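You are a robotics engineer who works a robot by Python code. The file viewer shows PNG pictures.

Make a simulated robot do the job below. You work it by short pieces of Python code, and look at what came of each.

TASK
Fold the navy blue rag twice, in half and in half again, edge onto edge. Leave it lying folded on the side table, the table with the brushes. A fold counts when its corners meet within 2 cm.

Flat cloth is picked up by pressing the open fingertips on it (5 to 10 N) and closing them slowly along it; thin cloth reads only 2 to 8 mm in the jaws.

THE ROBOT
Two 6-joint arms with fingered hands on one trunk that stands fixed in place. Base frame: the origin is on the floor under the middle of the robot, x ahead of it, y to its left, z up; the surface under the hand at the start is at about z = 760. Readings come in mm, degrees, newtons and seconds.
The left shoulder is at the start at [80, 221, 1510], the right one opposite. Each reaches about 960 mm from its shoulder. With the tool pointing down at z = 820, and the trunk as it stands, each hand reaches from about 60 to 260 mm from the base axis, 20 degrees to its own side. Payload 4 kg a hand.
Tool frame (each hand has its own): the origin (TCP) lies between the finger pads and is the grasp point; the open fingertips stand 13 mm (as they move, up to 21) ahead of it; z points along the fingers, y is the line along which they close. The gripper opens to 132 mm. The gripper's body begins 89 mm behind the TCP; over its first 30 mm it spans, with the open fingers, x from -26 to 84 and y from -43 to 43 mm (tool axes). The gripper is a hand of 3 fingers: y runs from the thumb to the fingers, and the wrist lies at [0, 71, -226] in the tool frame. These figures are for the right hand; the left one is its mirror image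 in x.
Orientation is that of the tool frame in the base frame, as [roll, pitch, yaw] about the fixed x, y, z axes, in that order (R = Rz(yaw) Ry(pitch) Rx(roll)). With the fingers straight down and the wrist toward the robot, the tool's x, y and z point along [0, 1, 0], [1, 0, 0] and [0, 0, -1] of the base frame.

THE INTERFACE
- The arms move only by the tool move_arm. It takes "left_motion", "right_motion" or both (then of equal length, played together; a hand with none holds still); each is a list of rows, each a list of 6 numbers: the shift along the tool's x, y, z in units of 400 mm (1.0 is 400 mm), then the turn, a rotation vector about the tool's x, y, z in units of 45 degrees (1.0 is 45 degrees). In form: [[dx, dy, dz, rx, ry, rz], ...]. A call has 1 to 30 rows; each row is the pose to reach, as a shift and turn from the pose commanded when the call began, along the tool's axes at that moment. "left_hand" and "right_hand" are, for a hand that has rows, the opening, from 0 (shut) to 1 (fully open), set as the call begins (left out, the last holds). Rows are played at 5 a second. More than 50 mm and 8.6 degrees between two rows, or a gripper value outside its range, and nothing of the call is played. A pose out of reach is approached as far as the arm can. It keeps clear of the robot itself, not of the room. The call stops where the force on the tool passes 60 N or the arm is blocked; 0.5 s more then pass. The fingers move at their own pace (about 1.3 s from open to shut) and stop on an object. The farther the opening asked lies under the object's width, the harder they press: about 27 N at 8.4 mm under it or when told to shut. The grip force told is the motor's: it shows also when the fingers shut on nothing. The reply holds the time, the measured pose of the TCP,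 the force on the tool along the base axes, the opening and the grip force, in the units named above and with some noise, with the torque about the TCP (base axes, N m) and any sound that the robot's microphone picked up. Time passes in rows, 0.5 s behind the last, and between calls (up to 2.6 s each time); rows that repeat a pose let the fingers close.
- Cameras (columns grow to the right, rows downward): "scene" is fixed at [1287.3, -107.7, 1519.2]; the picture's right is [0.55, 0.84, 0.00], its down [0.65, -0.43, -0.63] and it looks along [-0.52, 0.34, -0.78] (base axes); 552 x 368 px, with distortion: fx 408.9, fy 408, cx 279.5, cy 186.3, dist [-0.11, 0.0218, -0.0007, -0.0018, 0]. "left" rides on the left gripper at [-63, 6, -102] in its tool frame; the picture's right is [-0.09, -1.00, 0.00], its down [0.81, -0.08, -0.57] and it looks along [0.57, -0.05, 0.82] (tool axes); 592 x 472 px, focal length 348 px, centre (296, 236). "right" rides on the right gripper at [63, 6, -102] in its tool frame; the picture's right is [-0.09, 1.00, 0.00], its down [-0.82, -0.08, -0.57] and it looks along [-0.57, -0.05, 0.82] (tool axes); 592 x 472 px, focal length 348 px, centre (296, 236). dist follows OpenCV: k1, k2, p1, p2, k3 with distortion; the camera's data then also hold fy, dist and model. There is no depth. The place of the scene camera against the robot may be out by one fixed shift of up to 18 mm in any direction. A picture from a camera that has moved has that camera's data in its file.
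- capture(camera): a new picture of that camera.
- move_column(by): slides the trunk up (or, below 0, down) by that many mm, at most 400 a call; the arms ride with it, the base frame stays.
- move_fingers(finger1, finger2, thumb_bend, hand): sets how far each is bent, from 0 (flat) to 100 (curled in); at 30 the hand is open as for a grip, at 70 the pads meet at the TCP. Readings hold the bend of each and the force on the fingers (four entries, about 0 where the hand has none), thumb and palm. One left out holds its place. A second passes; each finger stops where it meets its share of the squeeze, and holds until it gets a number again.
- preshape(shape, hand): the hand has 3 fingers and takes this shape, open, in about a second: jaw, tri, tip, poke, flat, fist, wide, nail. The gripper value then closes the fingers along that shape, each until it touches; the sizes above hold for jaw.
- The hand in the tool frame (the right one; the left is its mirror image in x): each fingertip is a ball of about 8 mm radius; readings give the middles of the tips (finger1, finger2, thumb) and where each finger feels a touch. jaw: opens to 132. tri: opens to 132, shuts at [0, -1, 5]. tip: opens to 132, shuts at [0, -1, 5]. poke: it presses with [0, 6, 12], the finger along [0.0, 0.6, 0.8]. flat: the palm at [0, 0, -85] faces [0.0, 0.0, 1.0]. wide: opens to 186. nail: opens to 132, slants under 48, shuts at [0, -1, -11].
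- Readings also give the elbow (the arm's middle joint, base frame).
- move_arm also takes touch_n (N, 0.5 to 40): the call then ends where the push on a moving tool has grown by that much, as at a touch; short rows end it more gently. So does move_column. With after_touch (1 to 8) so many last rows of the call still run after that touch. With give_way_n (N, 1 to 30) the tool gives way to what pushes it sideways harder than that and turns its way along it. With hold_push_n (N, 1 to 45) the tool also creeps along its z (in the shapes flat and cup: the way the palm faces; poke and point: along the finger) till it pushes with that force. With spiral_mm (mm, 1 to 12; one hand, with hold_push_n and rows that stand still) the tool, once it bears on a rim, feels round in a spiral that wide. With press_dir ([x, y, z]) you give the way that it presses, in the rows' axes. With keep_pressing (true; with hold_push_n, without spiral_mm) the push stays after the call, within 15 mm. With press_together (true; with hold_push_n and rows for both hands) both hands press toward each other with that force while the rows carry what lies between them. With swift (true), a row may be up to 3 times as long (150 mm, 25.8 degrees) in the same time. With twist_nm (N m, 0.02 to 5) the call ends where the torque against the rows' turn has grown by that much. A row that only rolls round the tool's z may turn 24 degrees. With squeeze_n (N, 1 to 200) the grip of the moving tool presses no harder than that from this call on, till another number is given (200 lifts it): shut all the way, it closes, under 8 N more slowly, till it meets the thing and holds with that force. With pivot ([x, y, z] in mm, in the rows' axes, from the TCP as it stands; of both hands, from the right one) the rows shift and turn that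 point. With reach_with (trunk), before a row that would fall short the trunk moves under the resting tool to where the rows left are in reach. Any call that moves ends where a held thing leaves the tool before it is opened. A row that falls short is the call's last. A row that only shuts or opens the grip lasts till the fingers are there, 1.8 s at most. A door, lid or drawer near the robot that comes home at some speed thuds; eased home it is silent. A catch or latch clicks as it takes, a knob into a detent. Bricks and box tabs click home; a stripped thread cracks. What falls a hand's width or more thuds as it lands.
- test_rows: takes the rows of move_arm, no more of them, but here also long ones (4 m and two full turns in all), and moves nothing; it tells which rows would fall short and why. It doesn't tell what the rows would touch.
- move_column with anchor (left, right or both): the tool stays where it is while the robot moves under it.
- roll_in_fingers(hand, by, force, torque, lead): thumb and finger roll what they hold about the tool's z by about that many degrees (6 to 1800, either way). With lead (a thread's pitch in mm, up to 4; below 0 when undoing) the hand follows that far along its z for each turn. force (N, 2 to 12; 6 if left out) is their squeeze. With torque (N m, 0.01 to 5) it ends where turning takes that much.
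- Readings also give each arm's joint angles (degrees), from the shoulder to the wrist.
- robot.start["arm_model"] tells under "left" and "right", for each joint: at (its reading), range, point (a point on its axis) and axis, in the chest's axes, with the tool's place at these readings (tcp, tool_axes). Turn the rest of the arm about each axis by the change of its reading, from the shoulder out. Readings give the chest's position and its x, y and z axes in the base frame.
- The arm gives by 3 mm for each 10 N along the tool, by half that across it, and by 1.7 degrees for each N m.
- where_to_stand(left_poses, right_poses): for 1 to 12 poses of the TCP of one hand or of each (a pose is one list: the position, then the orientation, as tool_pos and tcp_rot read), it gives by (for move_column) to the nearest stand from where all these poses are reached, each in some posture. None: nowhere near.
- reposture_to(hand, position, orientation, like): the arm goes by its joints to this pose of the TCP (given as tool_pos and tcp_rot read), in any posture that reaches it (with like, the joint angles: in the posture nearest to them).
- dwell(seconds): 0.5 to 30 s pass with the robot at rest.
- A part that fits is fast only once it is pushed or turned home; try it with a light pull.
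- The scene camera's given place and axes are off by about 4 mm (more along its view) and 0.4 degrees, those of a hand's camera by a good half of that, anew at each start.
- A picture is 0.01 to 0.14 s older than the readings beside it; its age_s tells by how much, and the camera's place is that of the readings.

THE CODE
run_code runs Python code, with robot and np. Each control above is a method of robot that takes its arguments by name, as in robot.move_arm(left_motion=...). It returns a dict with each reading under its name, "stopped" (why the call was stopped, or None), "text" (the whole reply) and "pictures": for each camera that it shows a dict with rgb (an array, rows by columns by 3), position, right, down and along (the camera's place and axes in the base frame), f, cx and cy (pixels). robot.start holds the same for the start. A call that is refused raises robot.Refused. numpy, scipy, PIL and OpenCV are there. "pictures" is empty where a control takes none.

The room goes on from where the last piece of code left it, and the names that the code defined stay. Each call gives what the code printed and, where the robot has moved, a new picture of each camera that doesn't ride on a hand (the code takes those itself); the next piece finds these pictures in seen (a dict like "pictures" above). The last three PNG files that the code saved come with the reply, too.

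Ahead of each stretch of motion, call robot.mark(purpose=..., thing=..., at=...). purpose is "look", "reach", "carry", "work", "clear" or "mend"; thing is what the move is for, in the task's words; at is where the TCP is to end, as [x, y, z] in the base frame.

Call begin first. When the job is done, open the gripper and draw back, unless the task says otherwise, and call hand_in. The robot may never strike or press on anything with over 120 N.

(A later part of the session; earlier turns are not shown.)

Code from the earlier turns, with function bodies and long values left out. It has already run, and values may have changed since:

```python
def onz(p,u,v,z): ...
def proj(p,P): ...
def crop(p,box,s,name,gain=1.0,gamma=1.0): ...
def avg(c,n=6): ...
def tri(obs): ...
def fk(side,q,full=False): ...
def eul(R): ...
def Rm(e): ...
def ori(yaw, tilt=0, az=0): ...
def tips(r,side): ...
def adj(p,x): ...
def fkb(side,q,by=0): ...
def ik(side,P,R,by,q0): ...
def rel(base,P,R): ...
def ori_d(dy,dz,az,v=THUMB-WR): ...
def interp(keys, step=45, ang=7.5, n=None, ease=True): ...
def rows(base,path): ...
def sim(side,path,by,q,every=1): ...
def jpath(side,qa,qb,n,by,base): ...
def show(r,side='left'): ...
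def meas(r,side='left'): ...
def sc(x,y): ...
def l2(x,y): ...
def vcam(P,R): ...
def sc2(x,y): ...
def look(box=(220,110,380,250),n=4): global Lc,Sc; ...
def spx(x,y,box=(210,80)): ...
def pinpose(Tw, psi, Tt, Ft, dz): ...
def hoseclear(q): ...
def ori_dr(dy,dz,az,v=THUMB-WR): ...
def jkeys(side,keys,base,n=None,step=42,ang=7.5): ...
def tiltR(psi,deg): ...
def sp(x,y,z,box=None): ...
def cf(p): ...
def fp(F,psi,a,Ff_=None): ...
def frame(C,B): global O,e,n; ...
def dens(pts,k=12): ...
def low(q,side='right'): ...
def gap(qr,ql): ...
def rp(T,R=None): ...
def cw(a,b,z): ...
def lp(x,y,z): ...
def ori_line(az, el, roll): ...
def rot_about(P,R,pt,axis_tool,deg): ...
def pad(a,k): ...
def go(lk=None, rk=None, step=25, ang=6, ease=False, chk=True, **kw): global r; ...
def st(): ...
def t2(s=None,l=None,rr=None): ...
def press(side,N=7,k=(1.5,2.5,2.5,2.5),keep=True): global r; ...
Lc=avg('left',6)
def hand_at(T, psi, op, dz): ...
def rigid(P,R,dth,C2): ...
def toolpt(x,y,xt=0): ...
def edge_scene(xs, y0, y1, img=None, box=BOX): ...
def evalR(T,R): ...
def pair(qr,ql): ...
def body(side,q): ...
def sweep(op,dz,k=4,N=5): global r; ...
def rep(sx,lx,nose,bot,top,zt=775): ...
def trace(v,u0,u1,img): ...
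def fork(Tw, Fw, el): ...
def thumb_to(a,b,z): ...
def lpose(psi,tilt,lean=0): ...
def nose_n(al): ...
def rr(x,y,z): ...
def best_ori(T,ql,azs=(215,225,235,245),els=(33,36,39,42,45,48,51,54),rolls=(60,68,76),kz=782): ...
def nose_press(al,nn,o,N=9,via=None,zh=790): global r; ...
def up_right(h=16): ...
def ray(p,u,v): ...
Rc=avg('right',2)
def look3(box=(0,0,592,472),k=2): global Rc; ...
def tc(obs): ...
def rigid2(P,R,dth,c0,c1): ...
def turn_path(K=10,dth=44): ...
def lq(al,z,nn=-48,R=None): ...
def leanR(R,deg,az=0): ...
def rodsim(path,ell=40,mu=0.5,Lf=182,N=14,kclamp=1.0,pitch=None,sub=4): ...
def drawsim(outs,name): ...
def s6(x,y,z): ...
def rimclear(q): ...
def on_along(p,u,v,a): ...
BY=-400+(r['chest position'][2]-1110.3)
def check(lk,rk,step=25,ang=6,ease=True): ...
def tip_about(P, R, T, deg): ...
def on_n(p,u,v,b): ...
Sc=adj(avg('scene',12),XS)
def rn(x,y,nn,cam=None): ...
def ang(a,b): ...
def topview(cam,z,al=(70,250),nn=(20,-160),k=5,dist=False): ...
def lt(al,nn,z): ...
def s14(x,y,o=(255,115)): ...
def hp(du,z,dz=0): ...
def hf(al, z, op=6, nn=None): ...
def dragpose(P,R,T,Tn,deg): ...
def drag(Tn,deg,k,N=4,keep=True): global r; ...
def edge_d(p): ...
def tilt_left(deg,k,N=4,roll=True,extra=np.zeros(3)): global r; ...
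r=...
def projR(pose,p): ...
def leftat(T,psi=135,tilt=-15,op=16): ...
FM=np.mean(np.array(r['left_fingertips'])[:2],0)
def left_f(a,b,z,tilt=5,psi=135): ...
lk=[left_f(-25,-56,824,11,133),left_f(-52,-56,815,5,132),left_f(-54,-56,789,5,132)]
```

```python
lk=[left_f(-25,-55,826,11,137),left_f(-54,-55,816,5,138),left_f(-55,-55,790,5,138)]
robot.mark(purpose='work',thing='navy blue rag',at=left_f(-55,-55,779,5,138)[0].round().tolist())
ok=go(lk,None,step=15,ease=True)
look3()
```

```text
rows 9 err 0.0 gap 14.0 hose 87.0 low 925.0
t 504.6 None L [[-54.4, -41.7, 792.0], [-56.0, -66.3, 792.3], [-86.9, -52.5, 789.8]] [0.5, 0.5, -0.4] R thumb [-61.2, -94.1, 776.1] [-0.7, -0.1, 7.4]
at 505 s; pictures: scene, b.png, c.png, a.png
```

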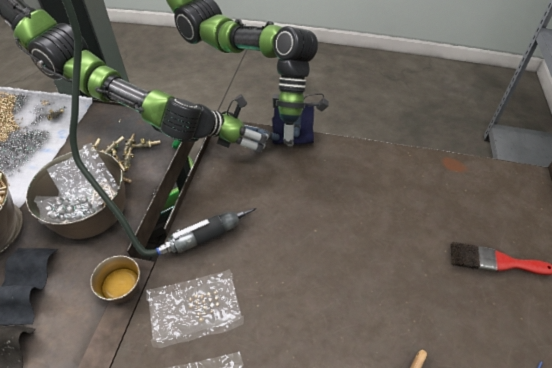

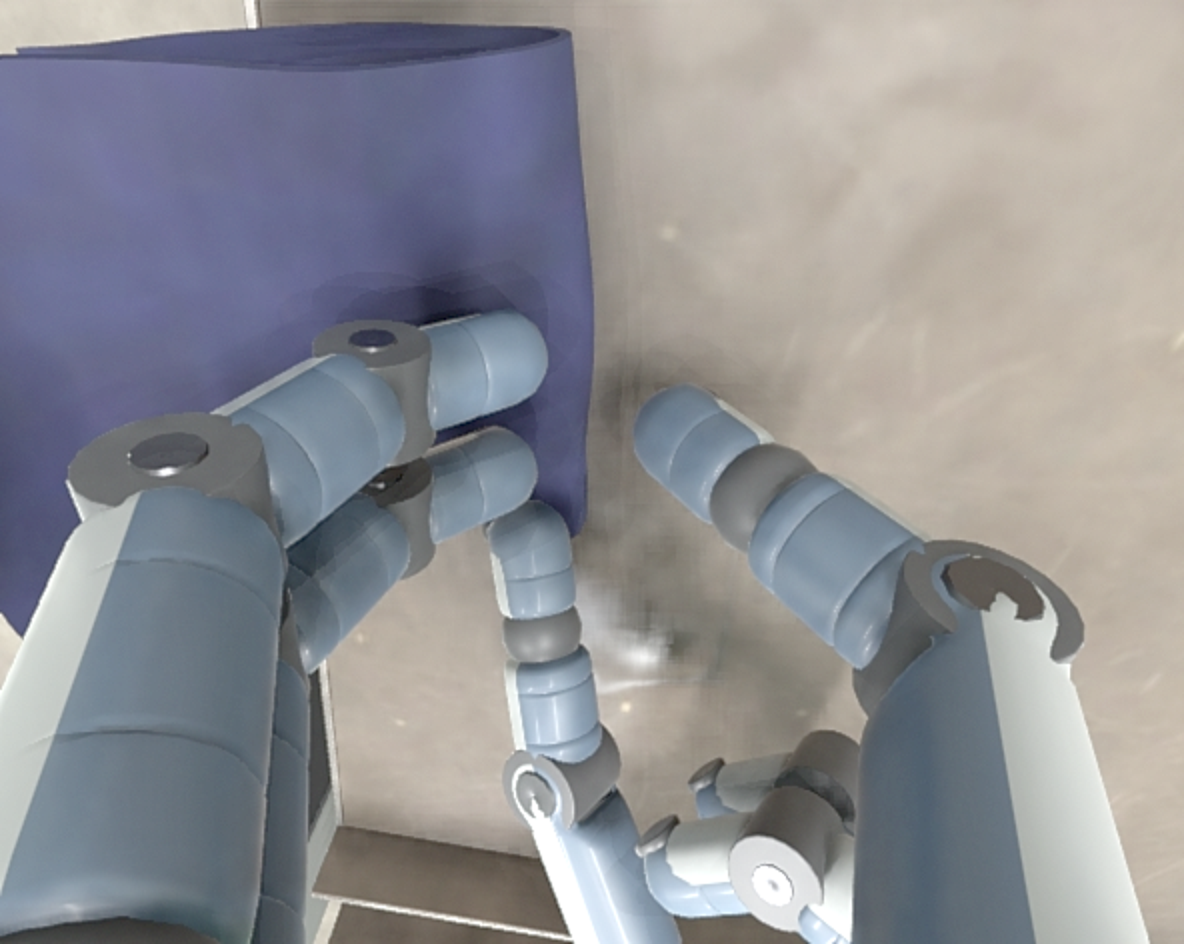

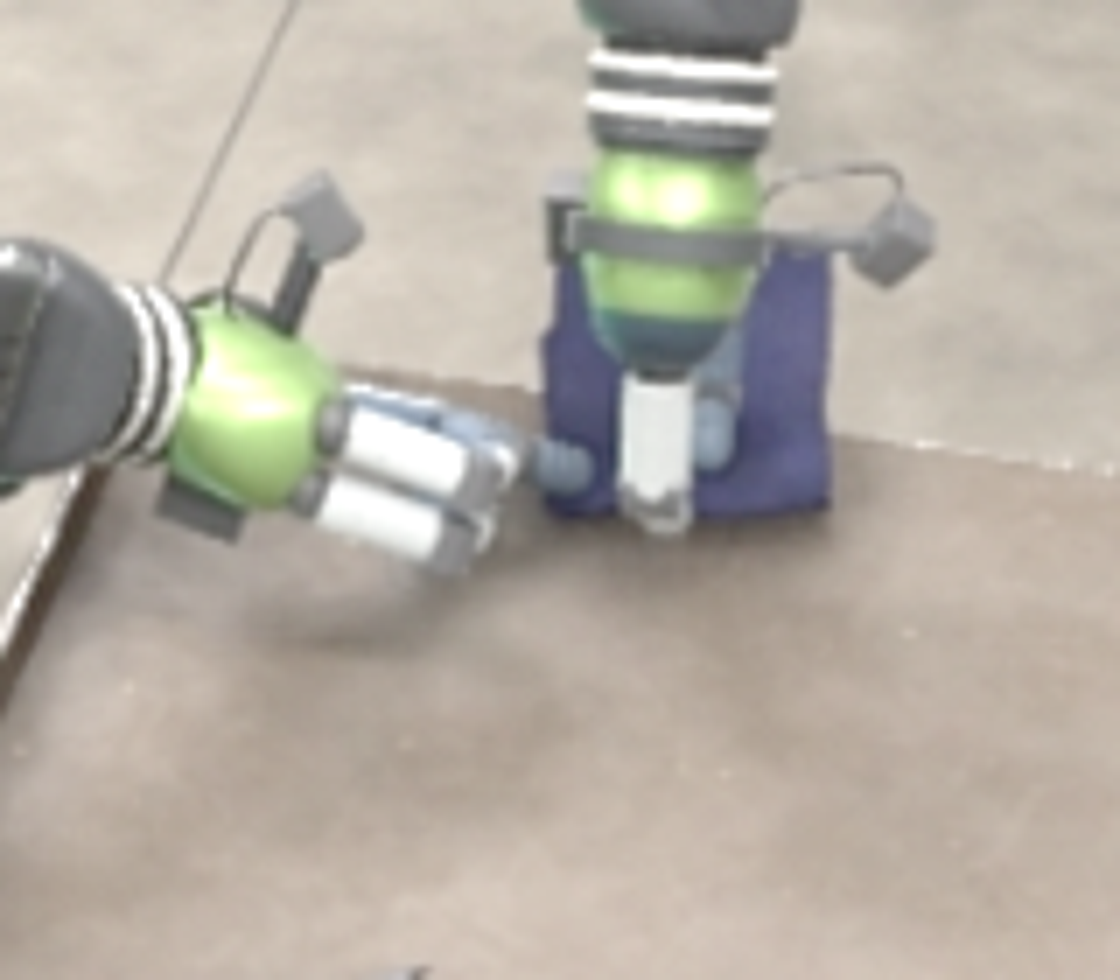

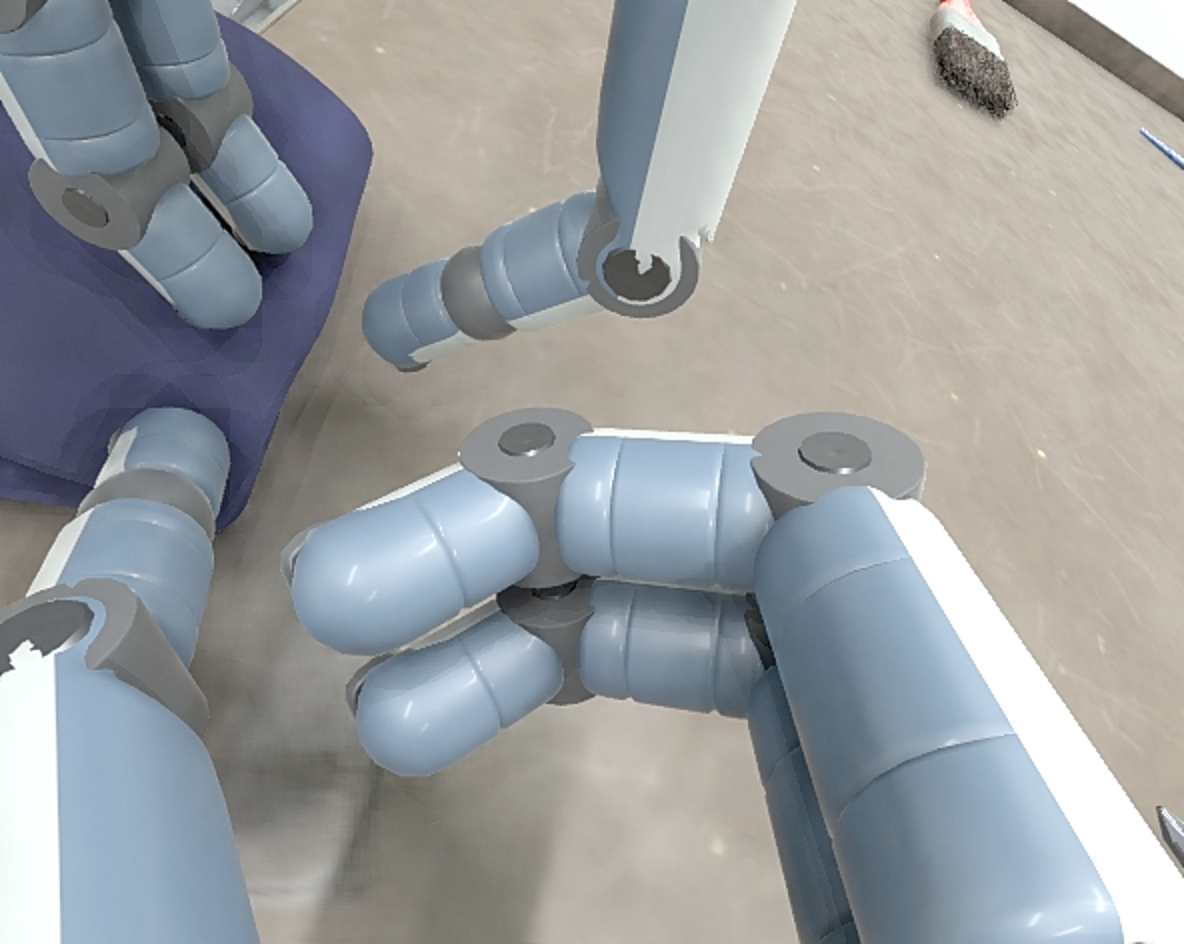

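```python
press('left',16,k=(2,4,6,7,7,7,7))
print(r['left_fingertips'],r['left_finger forces'])
look3()
```

```text
t 506.5 None L [[-56.8, -41.5, 776.3], [-58.4, -66.0, 776.5], [-89.3, -52.1, 774.0]] [-2.0, 0.6, 17.7] R thumb [-62.1, -94.3, 776.2] [0.2, 0.2, 7.1]
[[-12.2, 15.7, 4.9], [12.4, 15.4, 4.5], [0.2, -16.3, 4.1]] [0.1, 0.0, 0.0, 0.0, 0.0, 0.0]
at 507 s; pictures: scene, b.png, c.png, a.png
```

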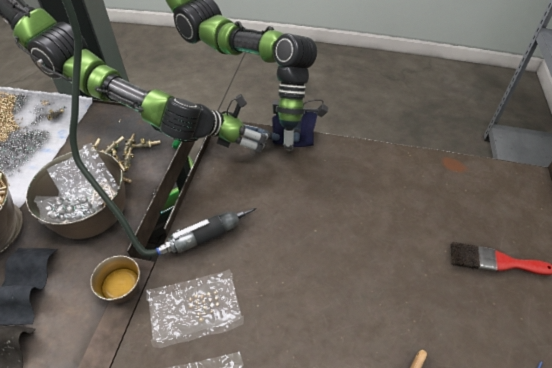

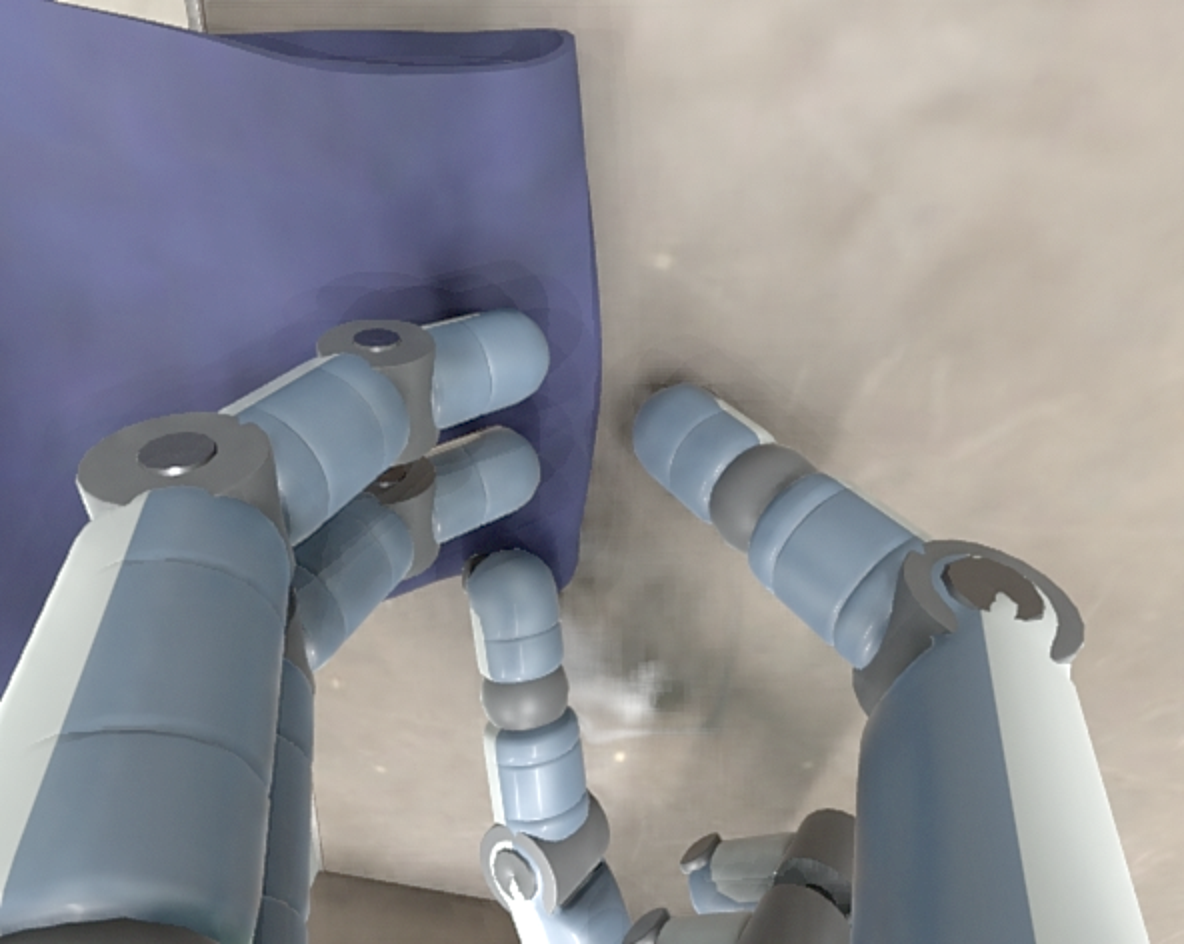

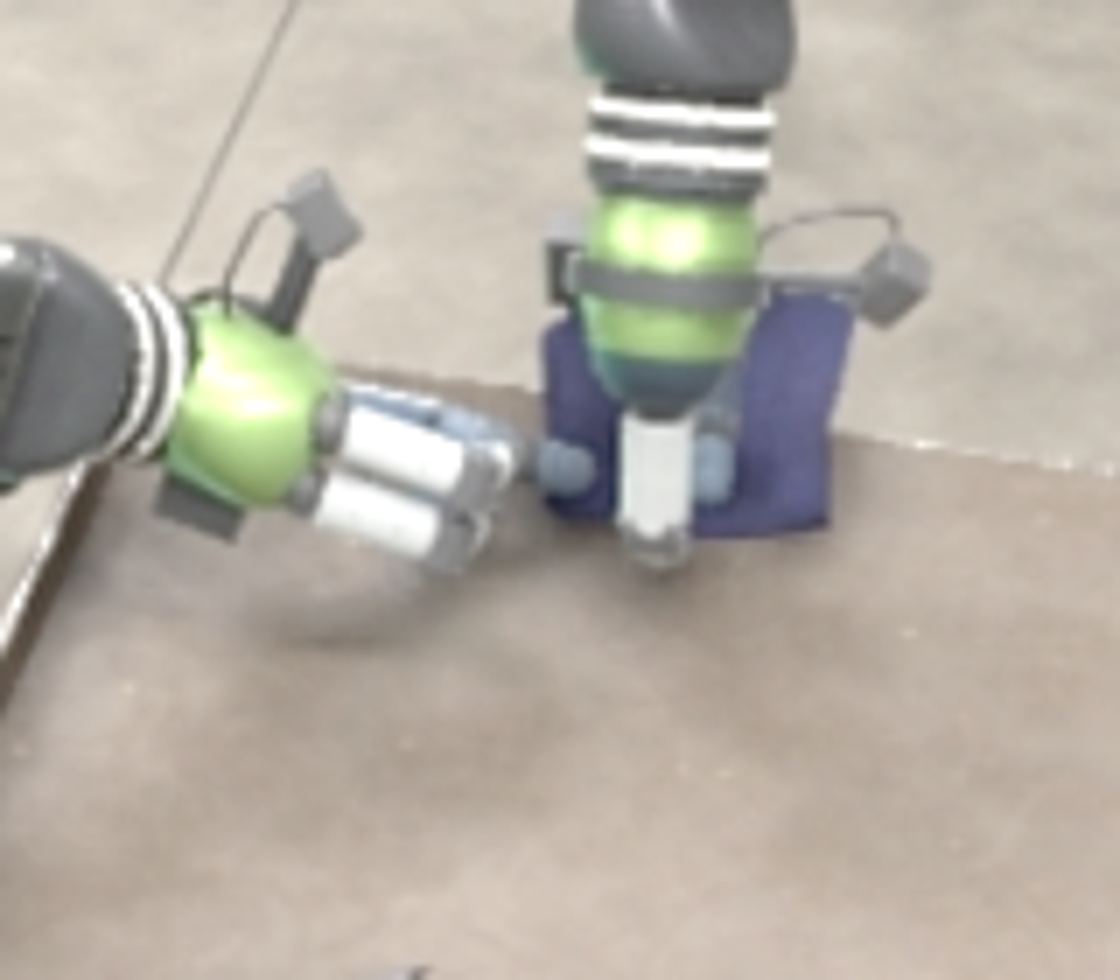

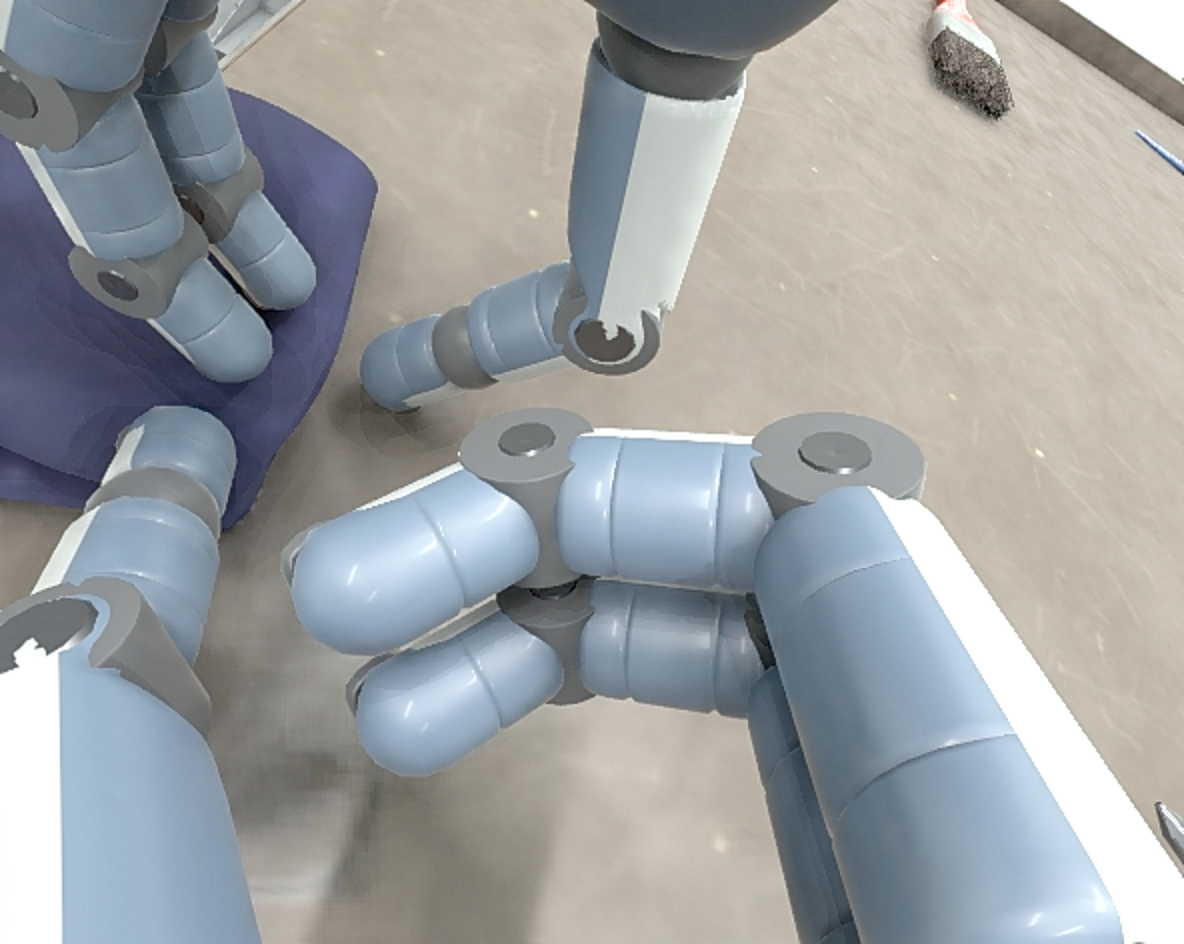

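```python
robot.mark(purpose='work',thing='navy blue rag',at=left_f(-55,-18,779,5,138)[0].round().tolist())
ok=go([left_f(-56,-52,803,5,138),left_f(-56,-22,814,5,138)],None,step=15,ease=True)
look3()
```

```text
rows 7 err 0.0 gap 13.0 hose 88.0 low 926.0
t 508.4 None L [[-52.4, -10.5, 803.3], [-54.0, -35.0, 803.6], [-85.0, -21.2, 801.3]] [0.5, -0.9, 0.0] R thumb [-61.3, -93.5, 775.7] [-0.6, -0.3, 7.2]
at 508 s; pictures: scene, b.png, c.png, a.png
```

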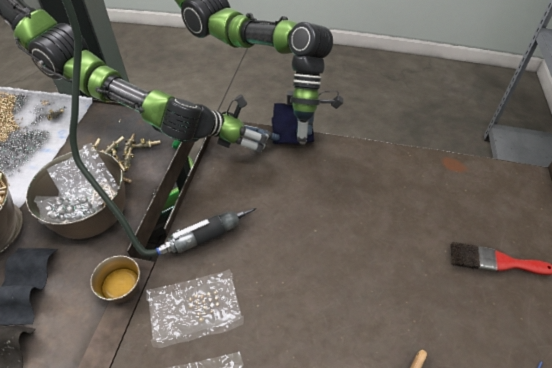

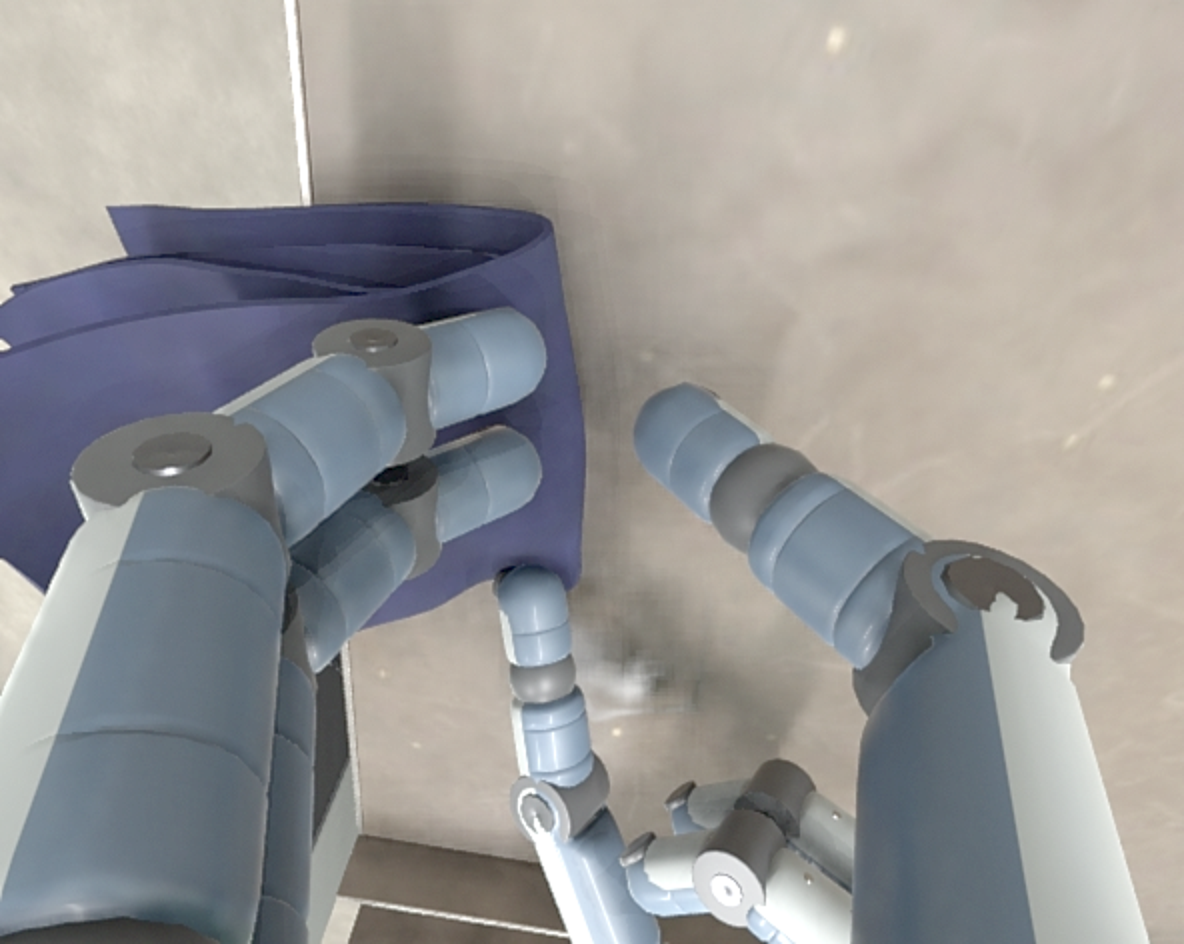

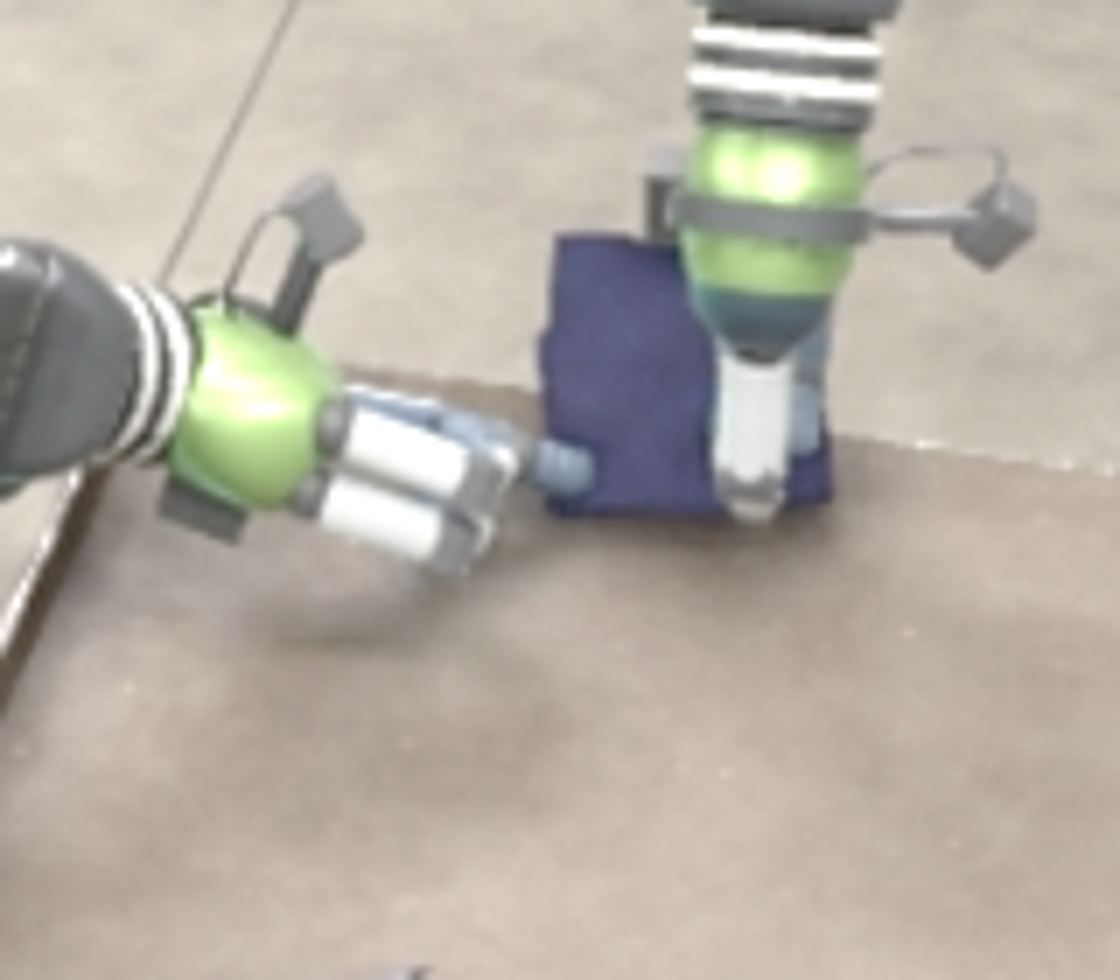

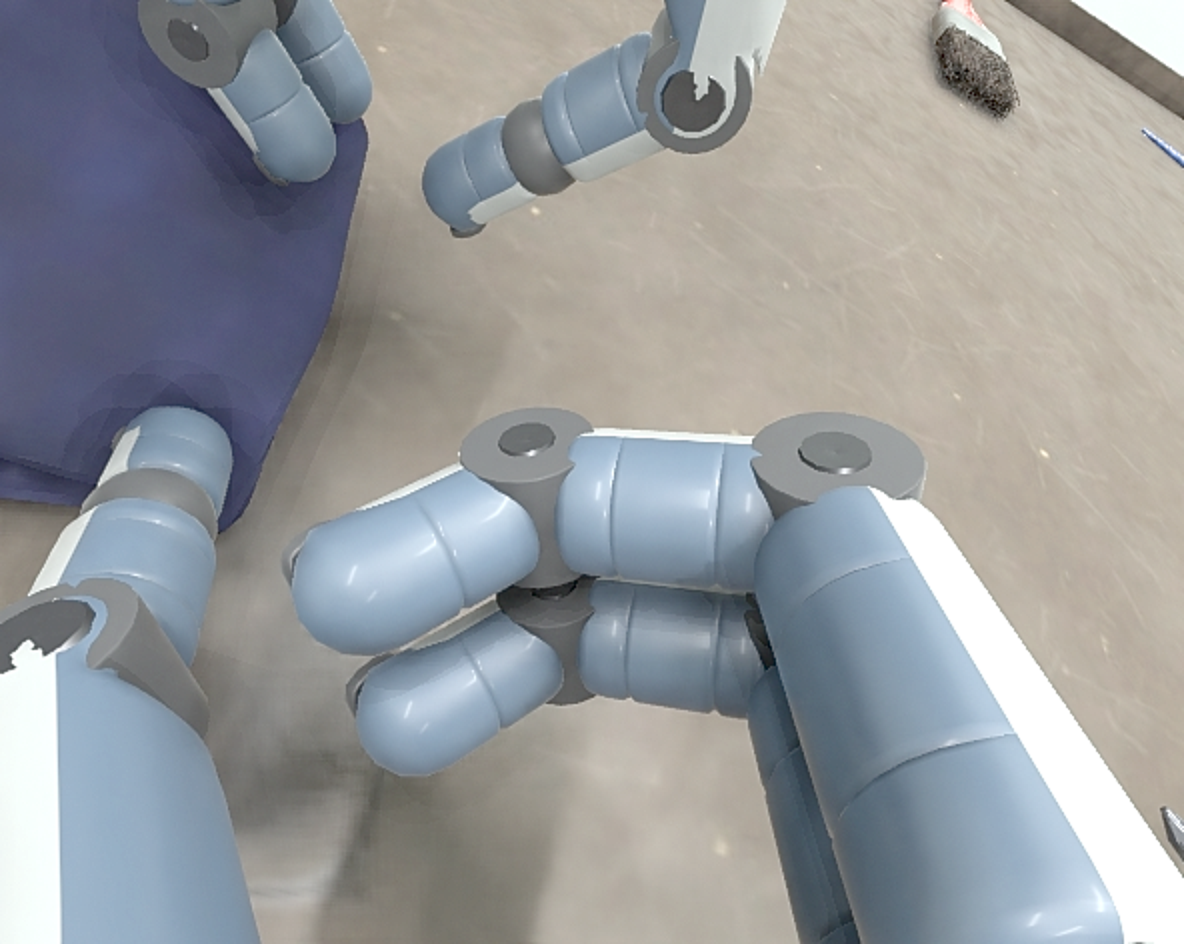

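```python
crop(Lc,(0,85,300,200),4,'b.png',1.6,0.55)
print('Lc',cf(Lc['position']))
for nm,p in dict(B=(108,207),Bedge=(310,207),B45=(450,206),nose=(548,222),inose=(500,256),Amid=(330,246),Aat=(170,255),Aend=(12,290),Dend=(0,308),Dloop=(380,290),Cmid=(250,302),Cend=(0,352)).items():
    print(nm,[lp(*p,z).tolist() for z in (760,775,790,805,820)])
print('NR',[cf(sp(556,236,z)).tolist() for z in (790,800,810,820)],'NL',[cf(sp(540,335,z)).tolist() for z in (760,770)])
```

```text
Lc [-69.5  40.5 909.7]
B [[43.6, -15.4, 760.0], [32.2, -9.8, 775.0], [20.9, -4.2, 790.0], [9.6, 1.4, 805.0], [-1.8, 7.0, 820.0]]
Bedge [[-2.0, -7.9, 760.0], [-8.7, -3.0, 775.0], [-15.5, 1.8, 790.0], [-22.3, 6.7, 805.0], [-29.0, 11.5, 820.0]]
B45 [[-32.2, -2.7, 760.0], [-36.0, 1.6, 775.0], [-39.7, 6.0, 790.0], [-43.4, 10.3, 805.0], [-47.2, 14.6, 820.0]]
nose [[-53.1, -2.6, 760.0], [-54.8, 1.8, 775.0], [-56.4, 6.1, 790.0], [-58.1, 10.4, 805.0], [-59.7, 14.7, 820.0]]
inose [[-43.5, -11.5, 760.0], [-46.1, -6.3, 775.0], [-48.7, -1.1, 790.0], [-51.3, 4.1, 805.0], [-53.9, 9.4, 820.0]]
Amid [[-5.7, -15.7, 760.0], [-12.1, -10.1, 775.0], [-18.5, -4.4, 790.0], [-24.9, 1.2, 805.0], [-31.3, 6.8, 820.0]]
Aat [[31.6, -24.1, 760.0], [21.5, -17.6, 775.0], [11.4, -11.1, 790.0], [1.2, -4.7, 805.0], [-8.9, 1.8, 820.0]]
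Aend [[73.0, -39.6, 760.0], [58.7, -31.6, 775.0], [44.4, -23.6, 790.0], [30.1, -15.5, 805.0], [15.9, -7.5, 820.0]]
Dend [[77.8, -45.0, 760.0], [63.0, -36.5, 775.0], [48.2, -27.9, 790.0], [33.5, -19.3, 805.0], [18.7, -10.8, 820.0]]
Dloop [[-16.6, -23.9, 760.0], [-21.9, -17.5, 775.0], [-27.2, -11.0, 790.0], [-32.5, -4.6, 805.0], [-37.8, 1.9, 820.0]]
Cmid [[14.5, -32.3, 760.0], [6.1, -25.0, 775.0], [-2.3, -17.7, 790.0], [-10.8, -10.4, 805.0], [-19.2, -3.1, 820.0]]
Cend [[82.2, -57.7, 760.0], [67.0, -47.9, 775.0], [51.8, -38.0, 790.0], [36.6, -28.2, 805.0], [21.4, -18.3, 820.0]]
NR [[53.9, -123.2, 790.0], [42.0, -120.5, 800.0], [30.2, -117.9, 810.0], [18.2, -115.3, 820.0]] NL [[28.6, -124.3, 760.0], [17.5, -121.8, 770.0]]
at 508 s; pictures: b.png
```

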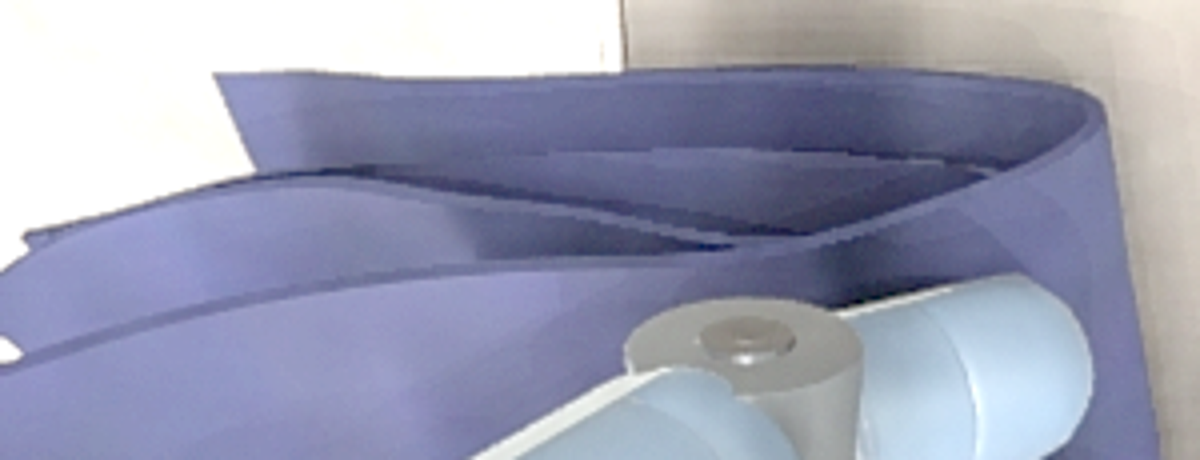

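```python
ok=go([left_f(-56,-21,787,5,138)],None,step=8,ease=False)
press('left',16,k=(2,4,5,5,5,5,5))
look3()
```

```text
rows 3 err 0.0 gap 47.0 hose 88.0 low 925.0
t 509.5 None L [[-55.2, -9.0, 787.2], [-56.8, -33.5, 787.5], [-87.7, -19.8, 785.2]] [0.5, -0.3, -0.5] R thumb [-61.3, -93.6, 775.9] [-0.8, -0.6, 7.5]
t 511.3 None L [[-56.6, -8.3, 774.2], [-58.2, -32.9, 774.5], [-89.1, -19.0, 772.0]] [-1.3, 1.2, 17.6] R thumb [-61.9, -94.4, 776.7] [-0.3, 0.6, 7.3]
at 511 s; pictures: scene, b.png, c.png, a.png
```

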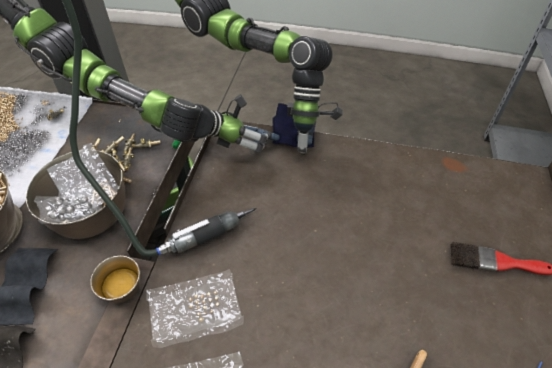

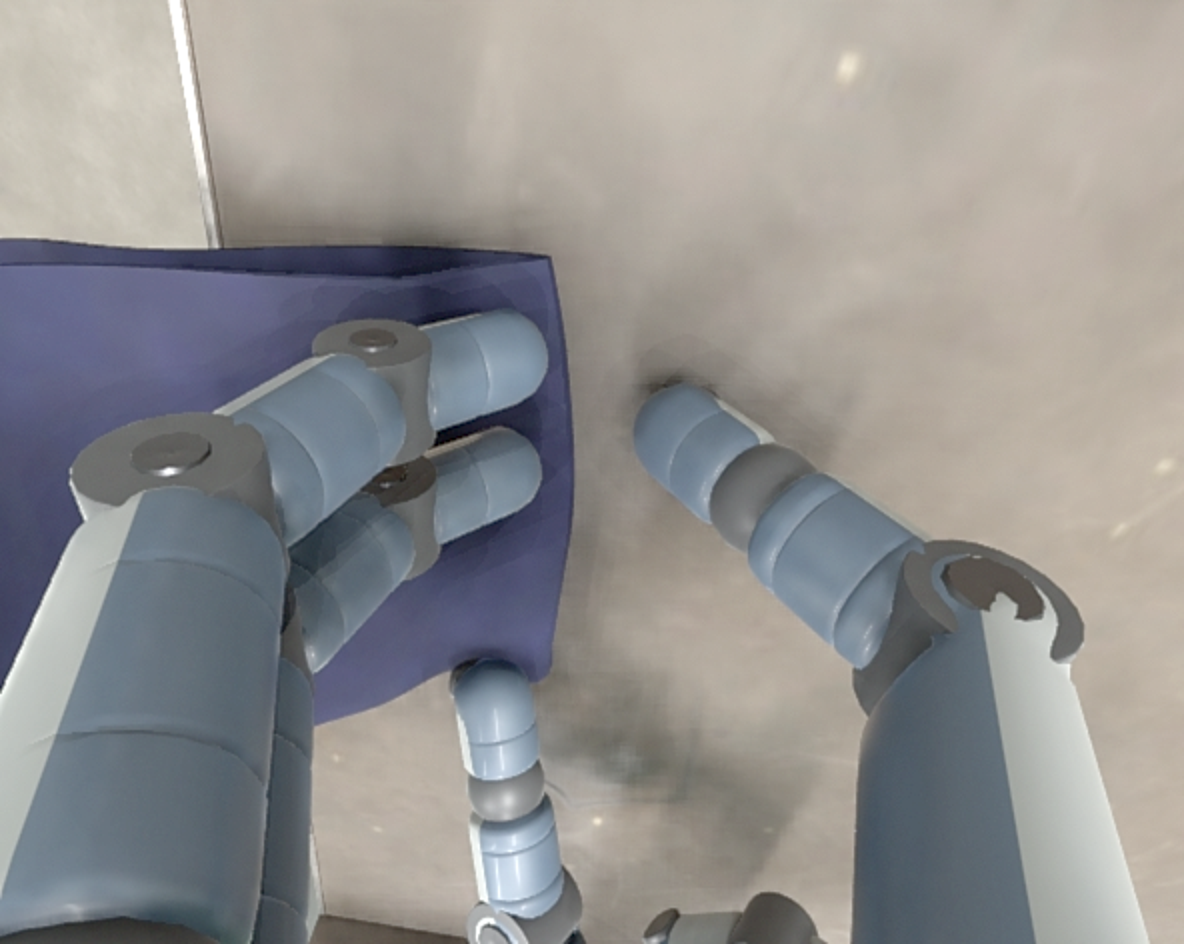

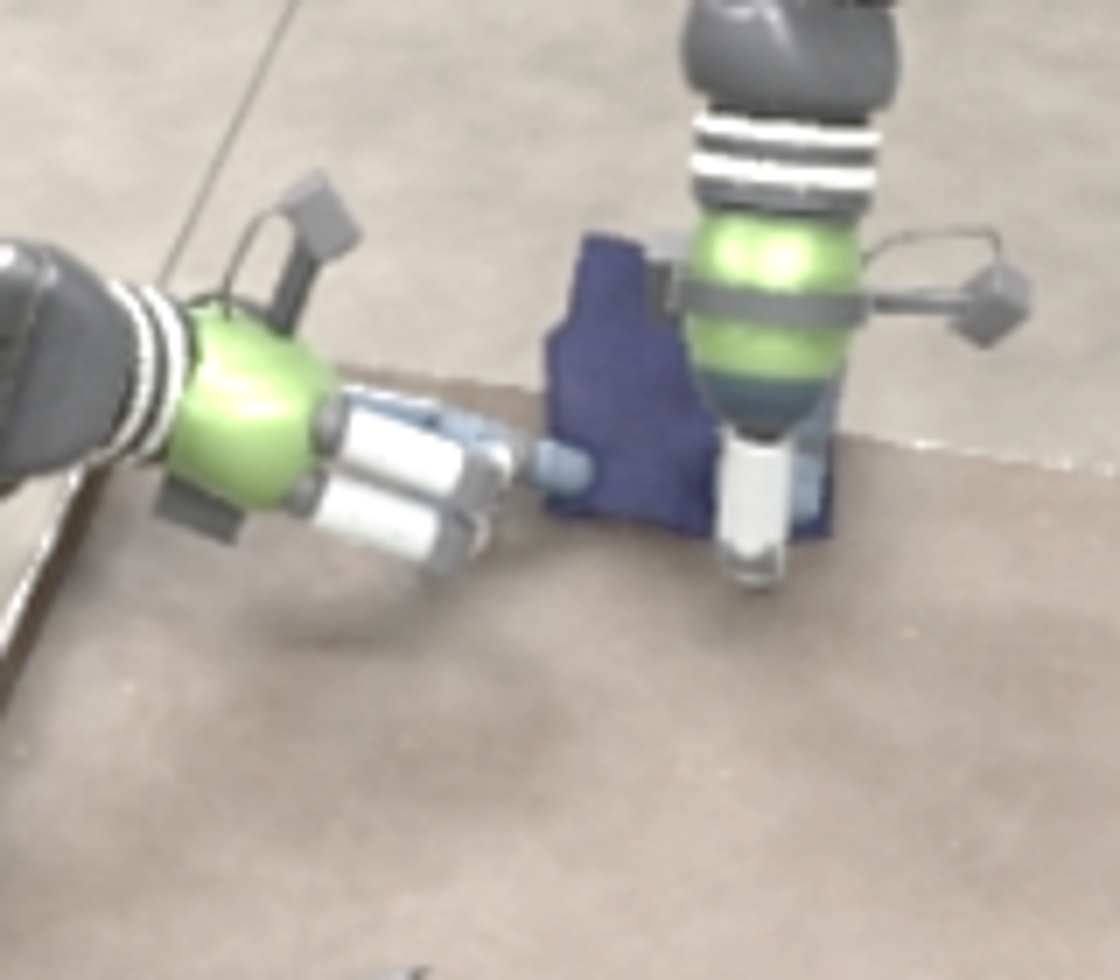

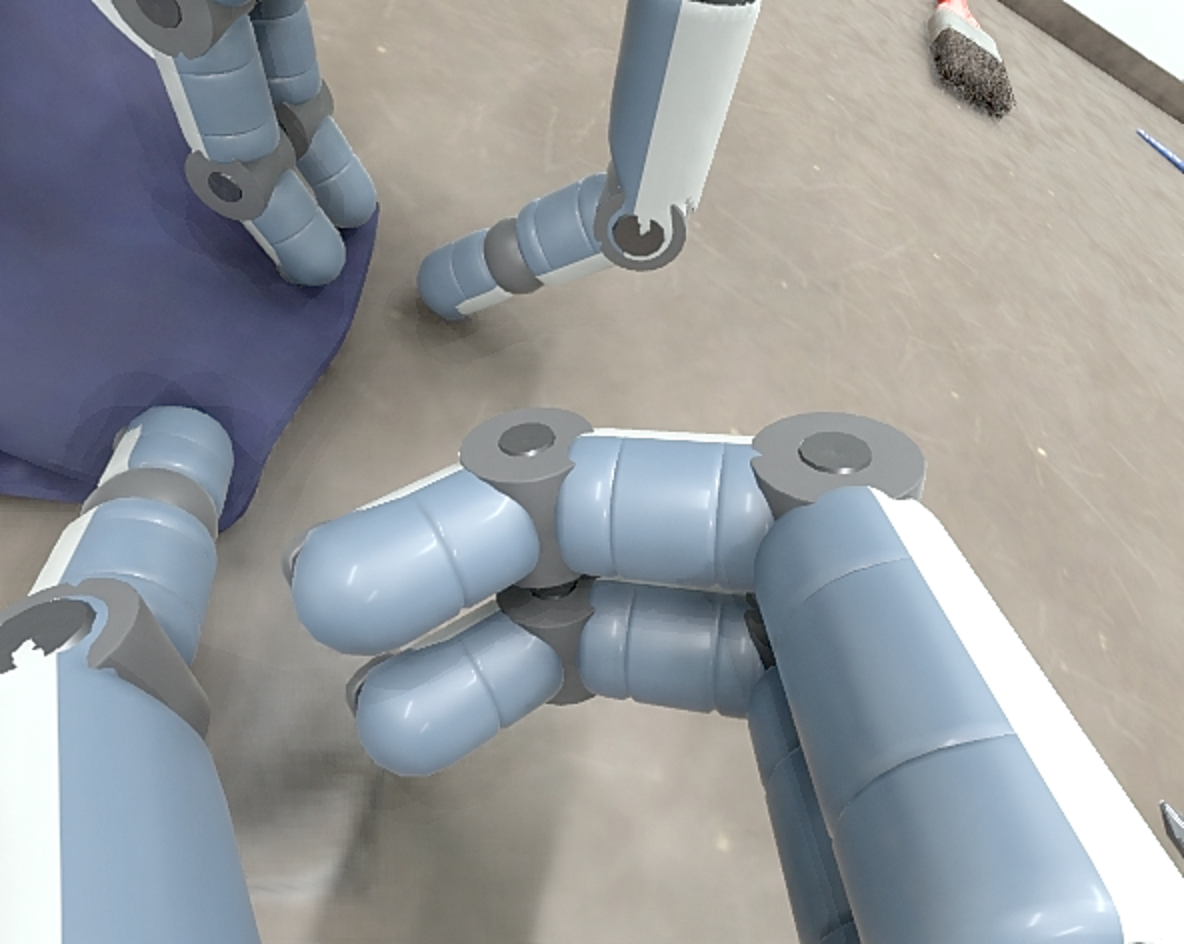

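```python
for p in [(550,258),(566,350),(574,470),(565,580),(552,670)]: print(p,[lp(*p,z).tolist() for z in (763,768,775)])
for p in [(378,210),(362,290),(345,340),(320,378),(280,430),(255,485),(230,528)]: print(p,[rr(*p,z).tolist() for z in (763,768,775)])
print('NR',[cf(sp(586,236,z)).tolist() for z in (790,800,810,820)],'NL',[cf(sp(547,335,z)).tolist() for z in (750,760,770)])
crop(Rc,(0,80,230,290),4,'a.png',1.6,0.5)
crop(Lc,(100,110,320,370),4,'b.png',1.6,0.5)
```

```text
(550, 258) [[-61.1, 4.2, 763.0], [-61.7, 5.9, 768.0], [-62.4, 8.2, 775.0]]
(566, 350) [[-65.9, -12.1, 763.0], [-66.2, -9.7, 768.0], [-66.7, -6.4, 775.0]]
(574, 470) [[-70.8, -38.1, 763.0], [-70.9, -34.7, 768.0], [-71.1, -29.8, 775.0]]
(565, 580) [[-72.7, -68.9, 763.0], [-72.8, -64.1, 768.0], [-72.8, -57.4, 775.0]]
(552, 670) [[-73.3, -100.7, 763.0], [-73.3, -94.5, 768.0], [-73.3, -85.9, 775.0]]
(378, 210) [[-60.4, 2.8, 763.0], [-62.0, -3.0, 768.0], [-64.1, -11.1, 775.0]]
(362, 290) [[-68.3, -27.6, 763.0], [-69.6, -32.3, 768.0], [-71.4, -38.9, 775.0]]
(345, 340) [[-71.3, -45.1, 763.0], [-72.4, -49.1, 768.0], [-74.0, -54.8, 775.0]]
(320, 378) [[-71.0, -58.5, 763.0], [-72.2, -62.1, 768.0], [-73.8, -67.1, 775.0]]
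(280, 430) [[-69.7, -75.4, 763.0], [-70.9, -78.4, 768.0], [-72.6, -82.6, 775.0]]
(255, 485) [[-71.3, -89.8, 763.0], [-72.4, -92.2, 768.0], [-74.0, -95.7, 775.0]]
(230, 528) [[-71.5, -100.3, 763.0], [-72.7, -102.4, 768.0], [-74.3, -105.3, 775.0]]
NR [[56.4, -111.7, 790.0], [44.5, -109.1, 800.0], [32.5, -106.6, 810.0], [20.6, -104.2, 820.0]] NL [[40.2, -124.1, 750.0], [29.1, -121.6, 760.0], [18.1, -119.1, 770.0]]
at 511 s; pictures: a.png, b.png
```

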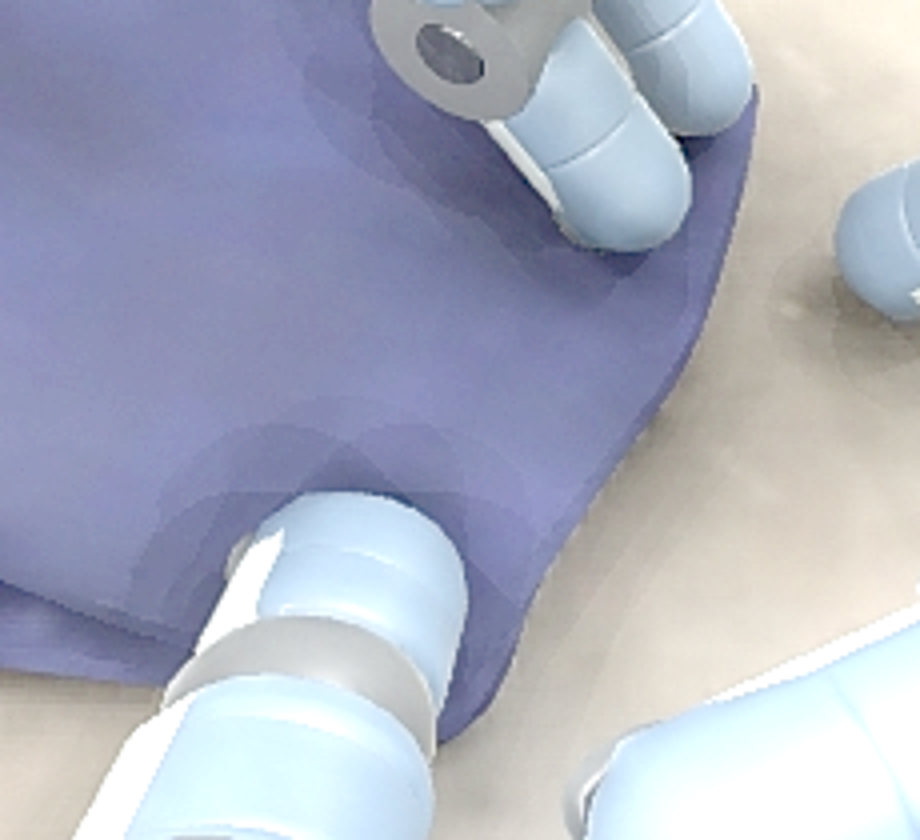

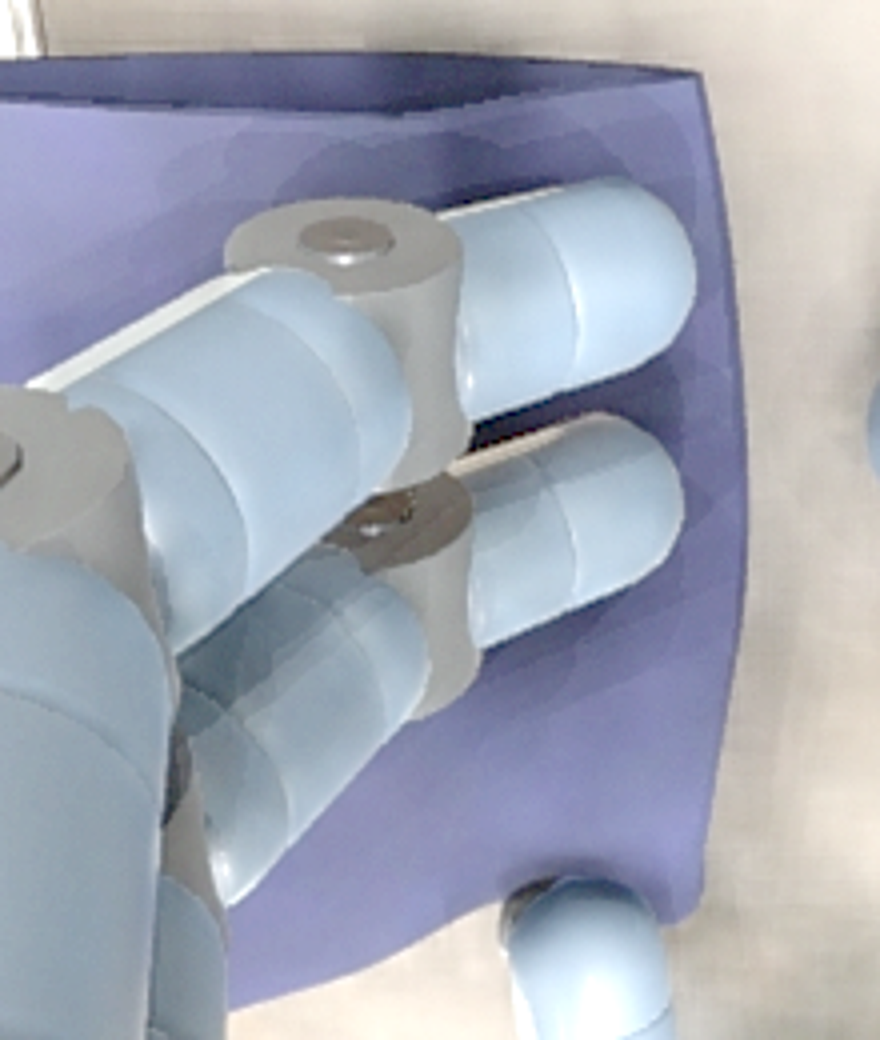

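```python
robot.mark(purpose='work',thing='navy blue rag',at=left_f(-61,-58,777,5,136)[0].round().tolist())
ok=go([left_f(-58,-22,800,6,138),left_f(-60,-28,820,10,137)],None,step=12,ease=True)
look3()
```

```text
rows 6 err 0.0 gap 46.0 hose 88.0 low 926.0
t 513.1 None L [[-59.4, -15.7, 811.7], [-59.1, -39.8, 811.2], [-91.5, -27.0, 807.2]] [-0.5, -0.8, -1.3] R thumb [-61.8, -93.4, 775.4] [0.3, -1.1, 8.9]
at 513 s; pictures: scene, b.png, c.png, a.png
```

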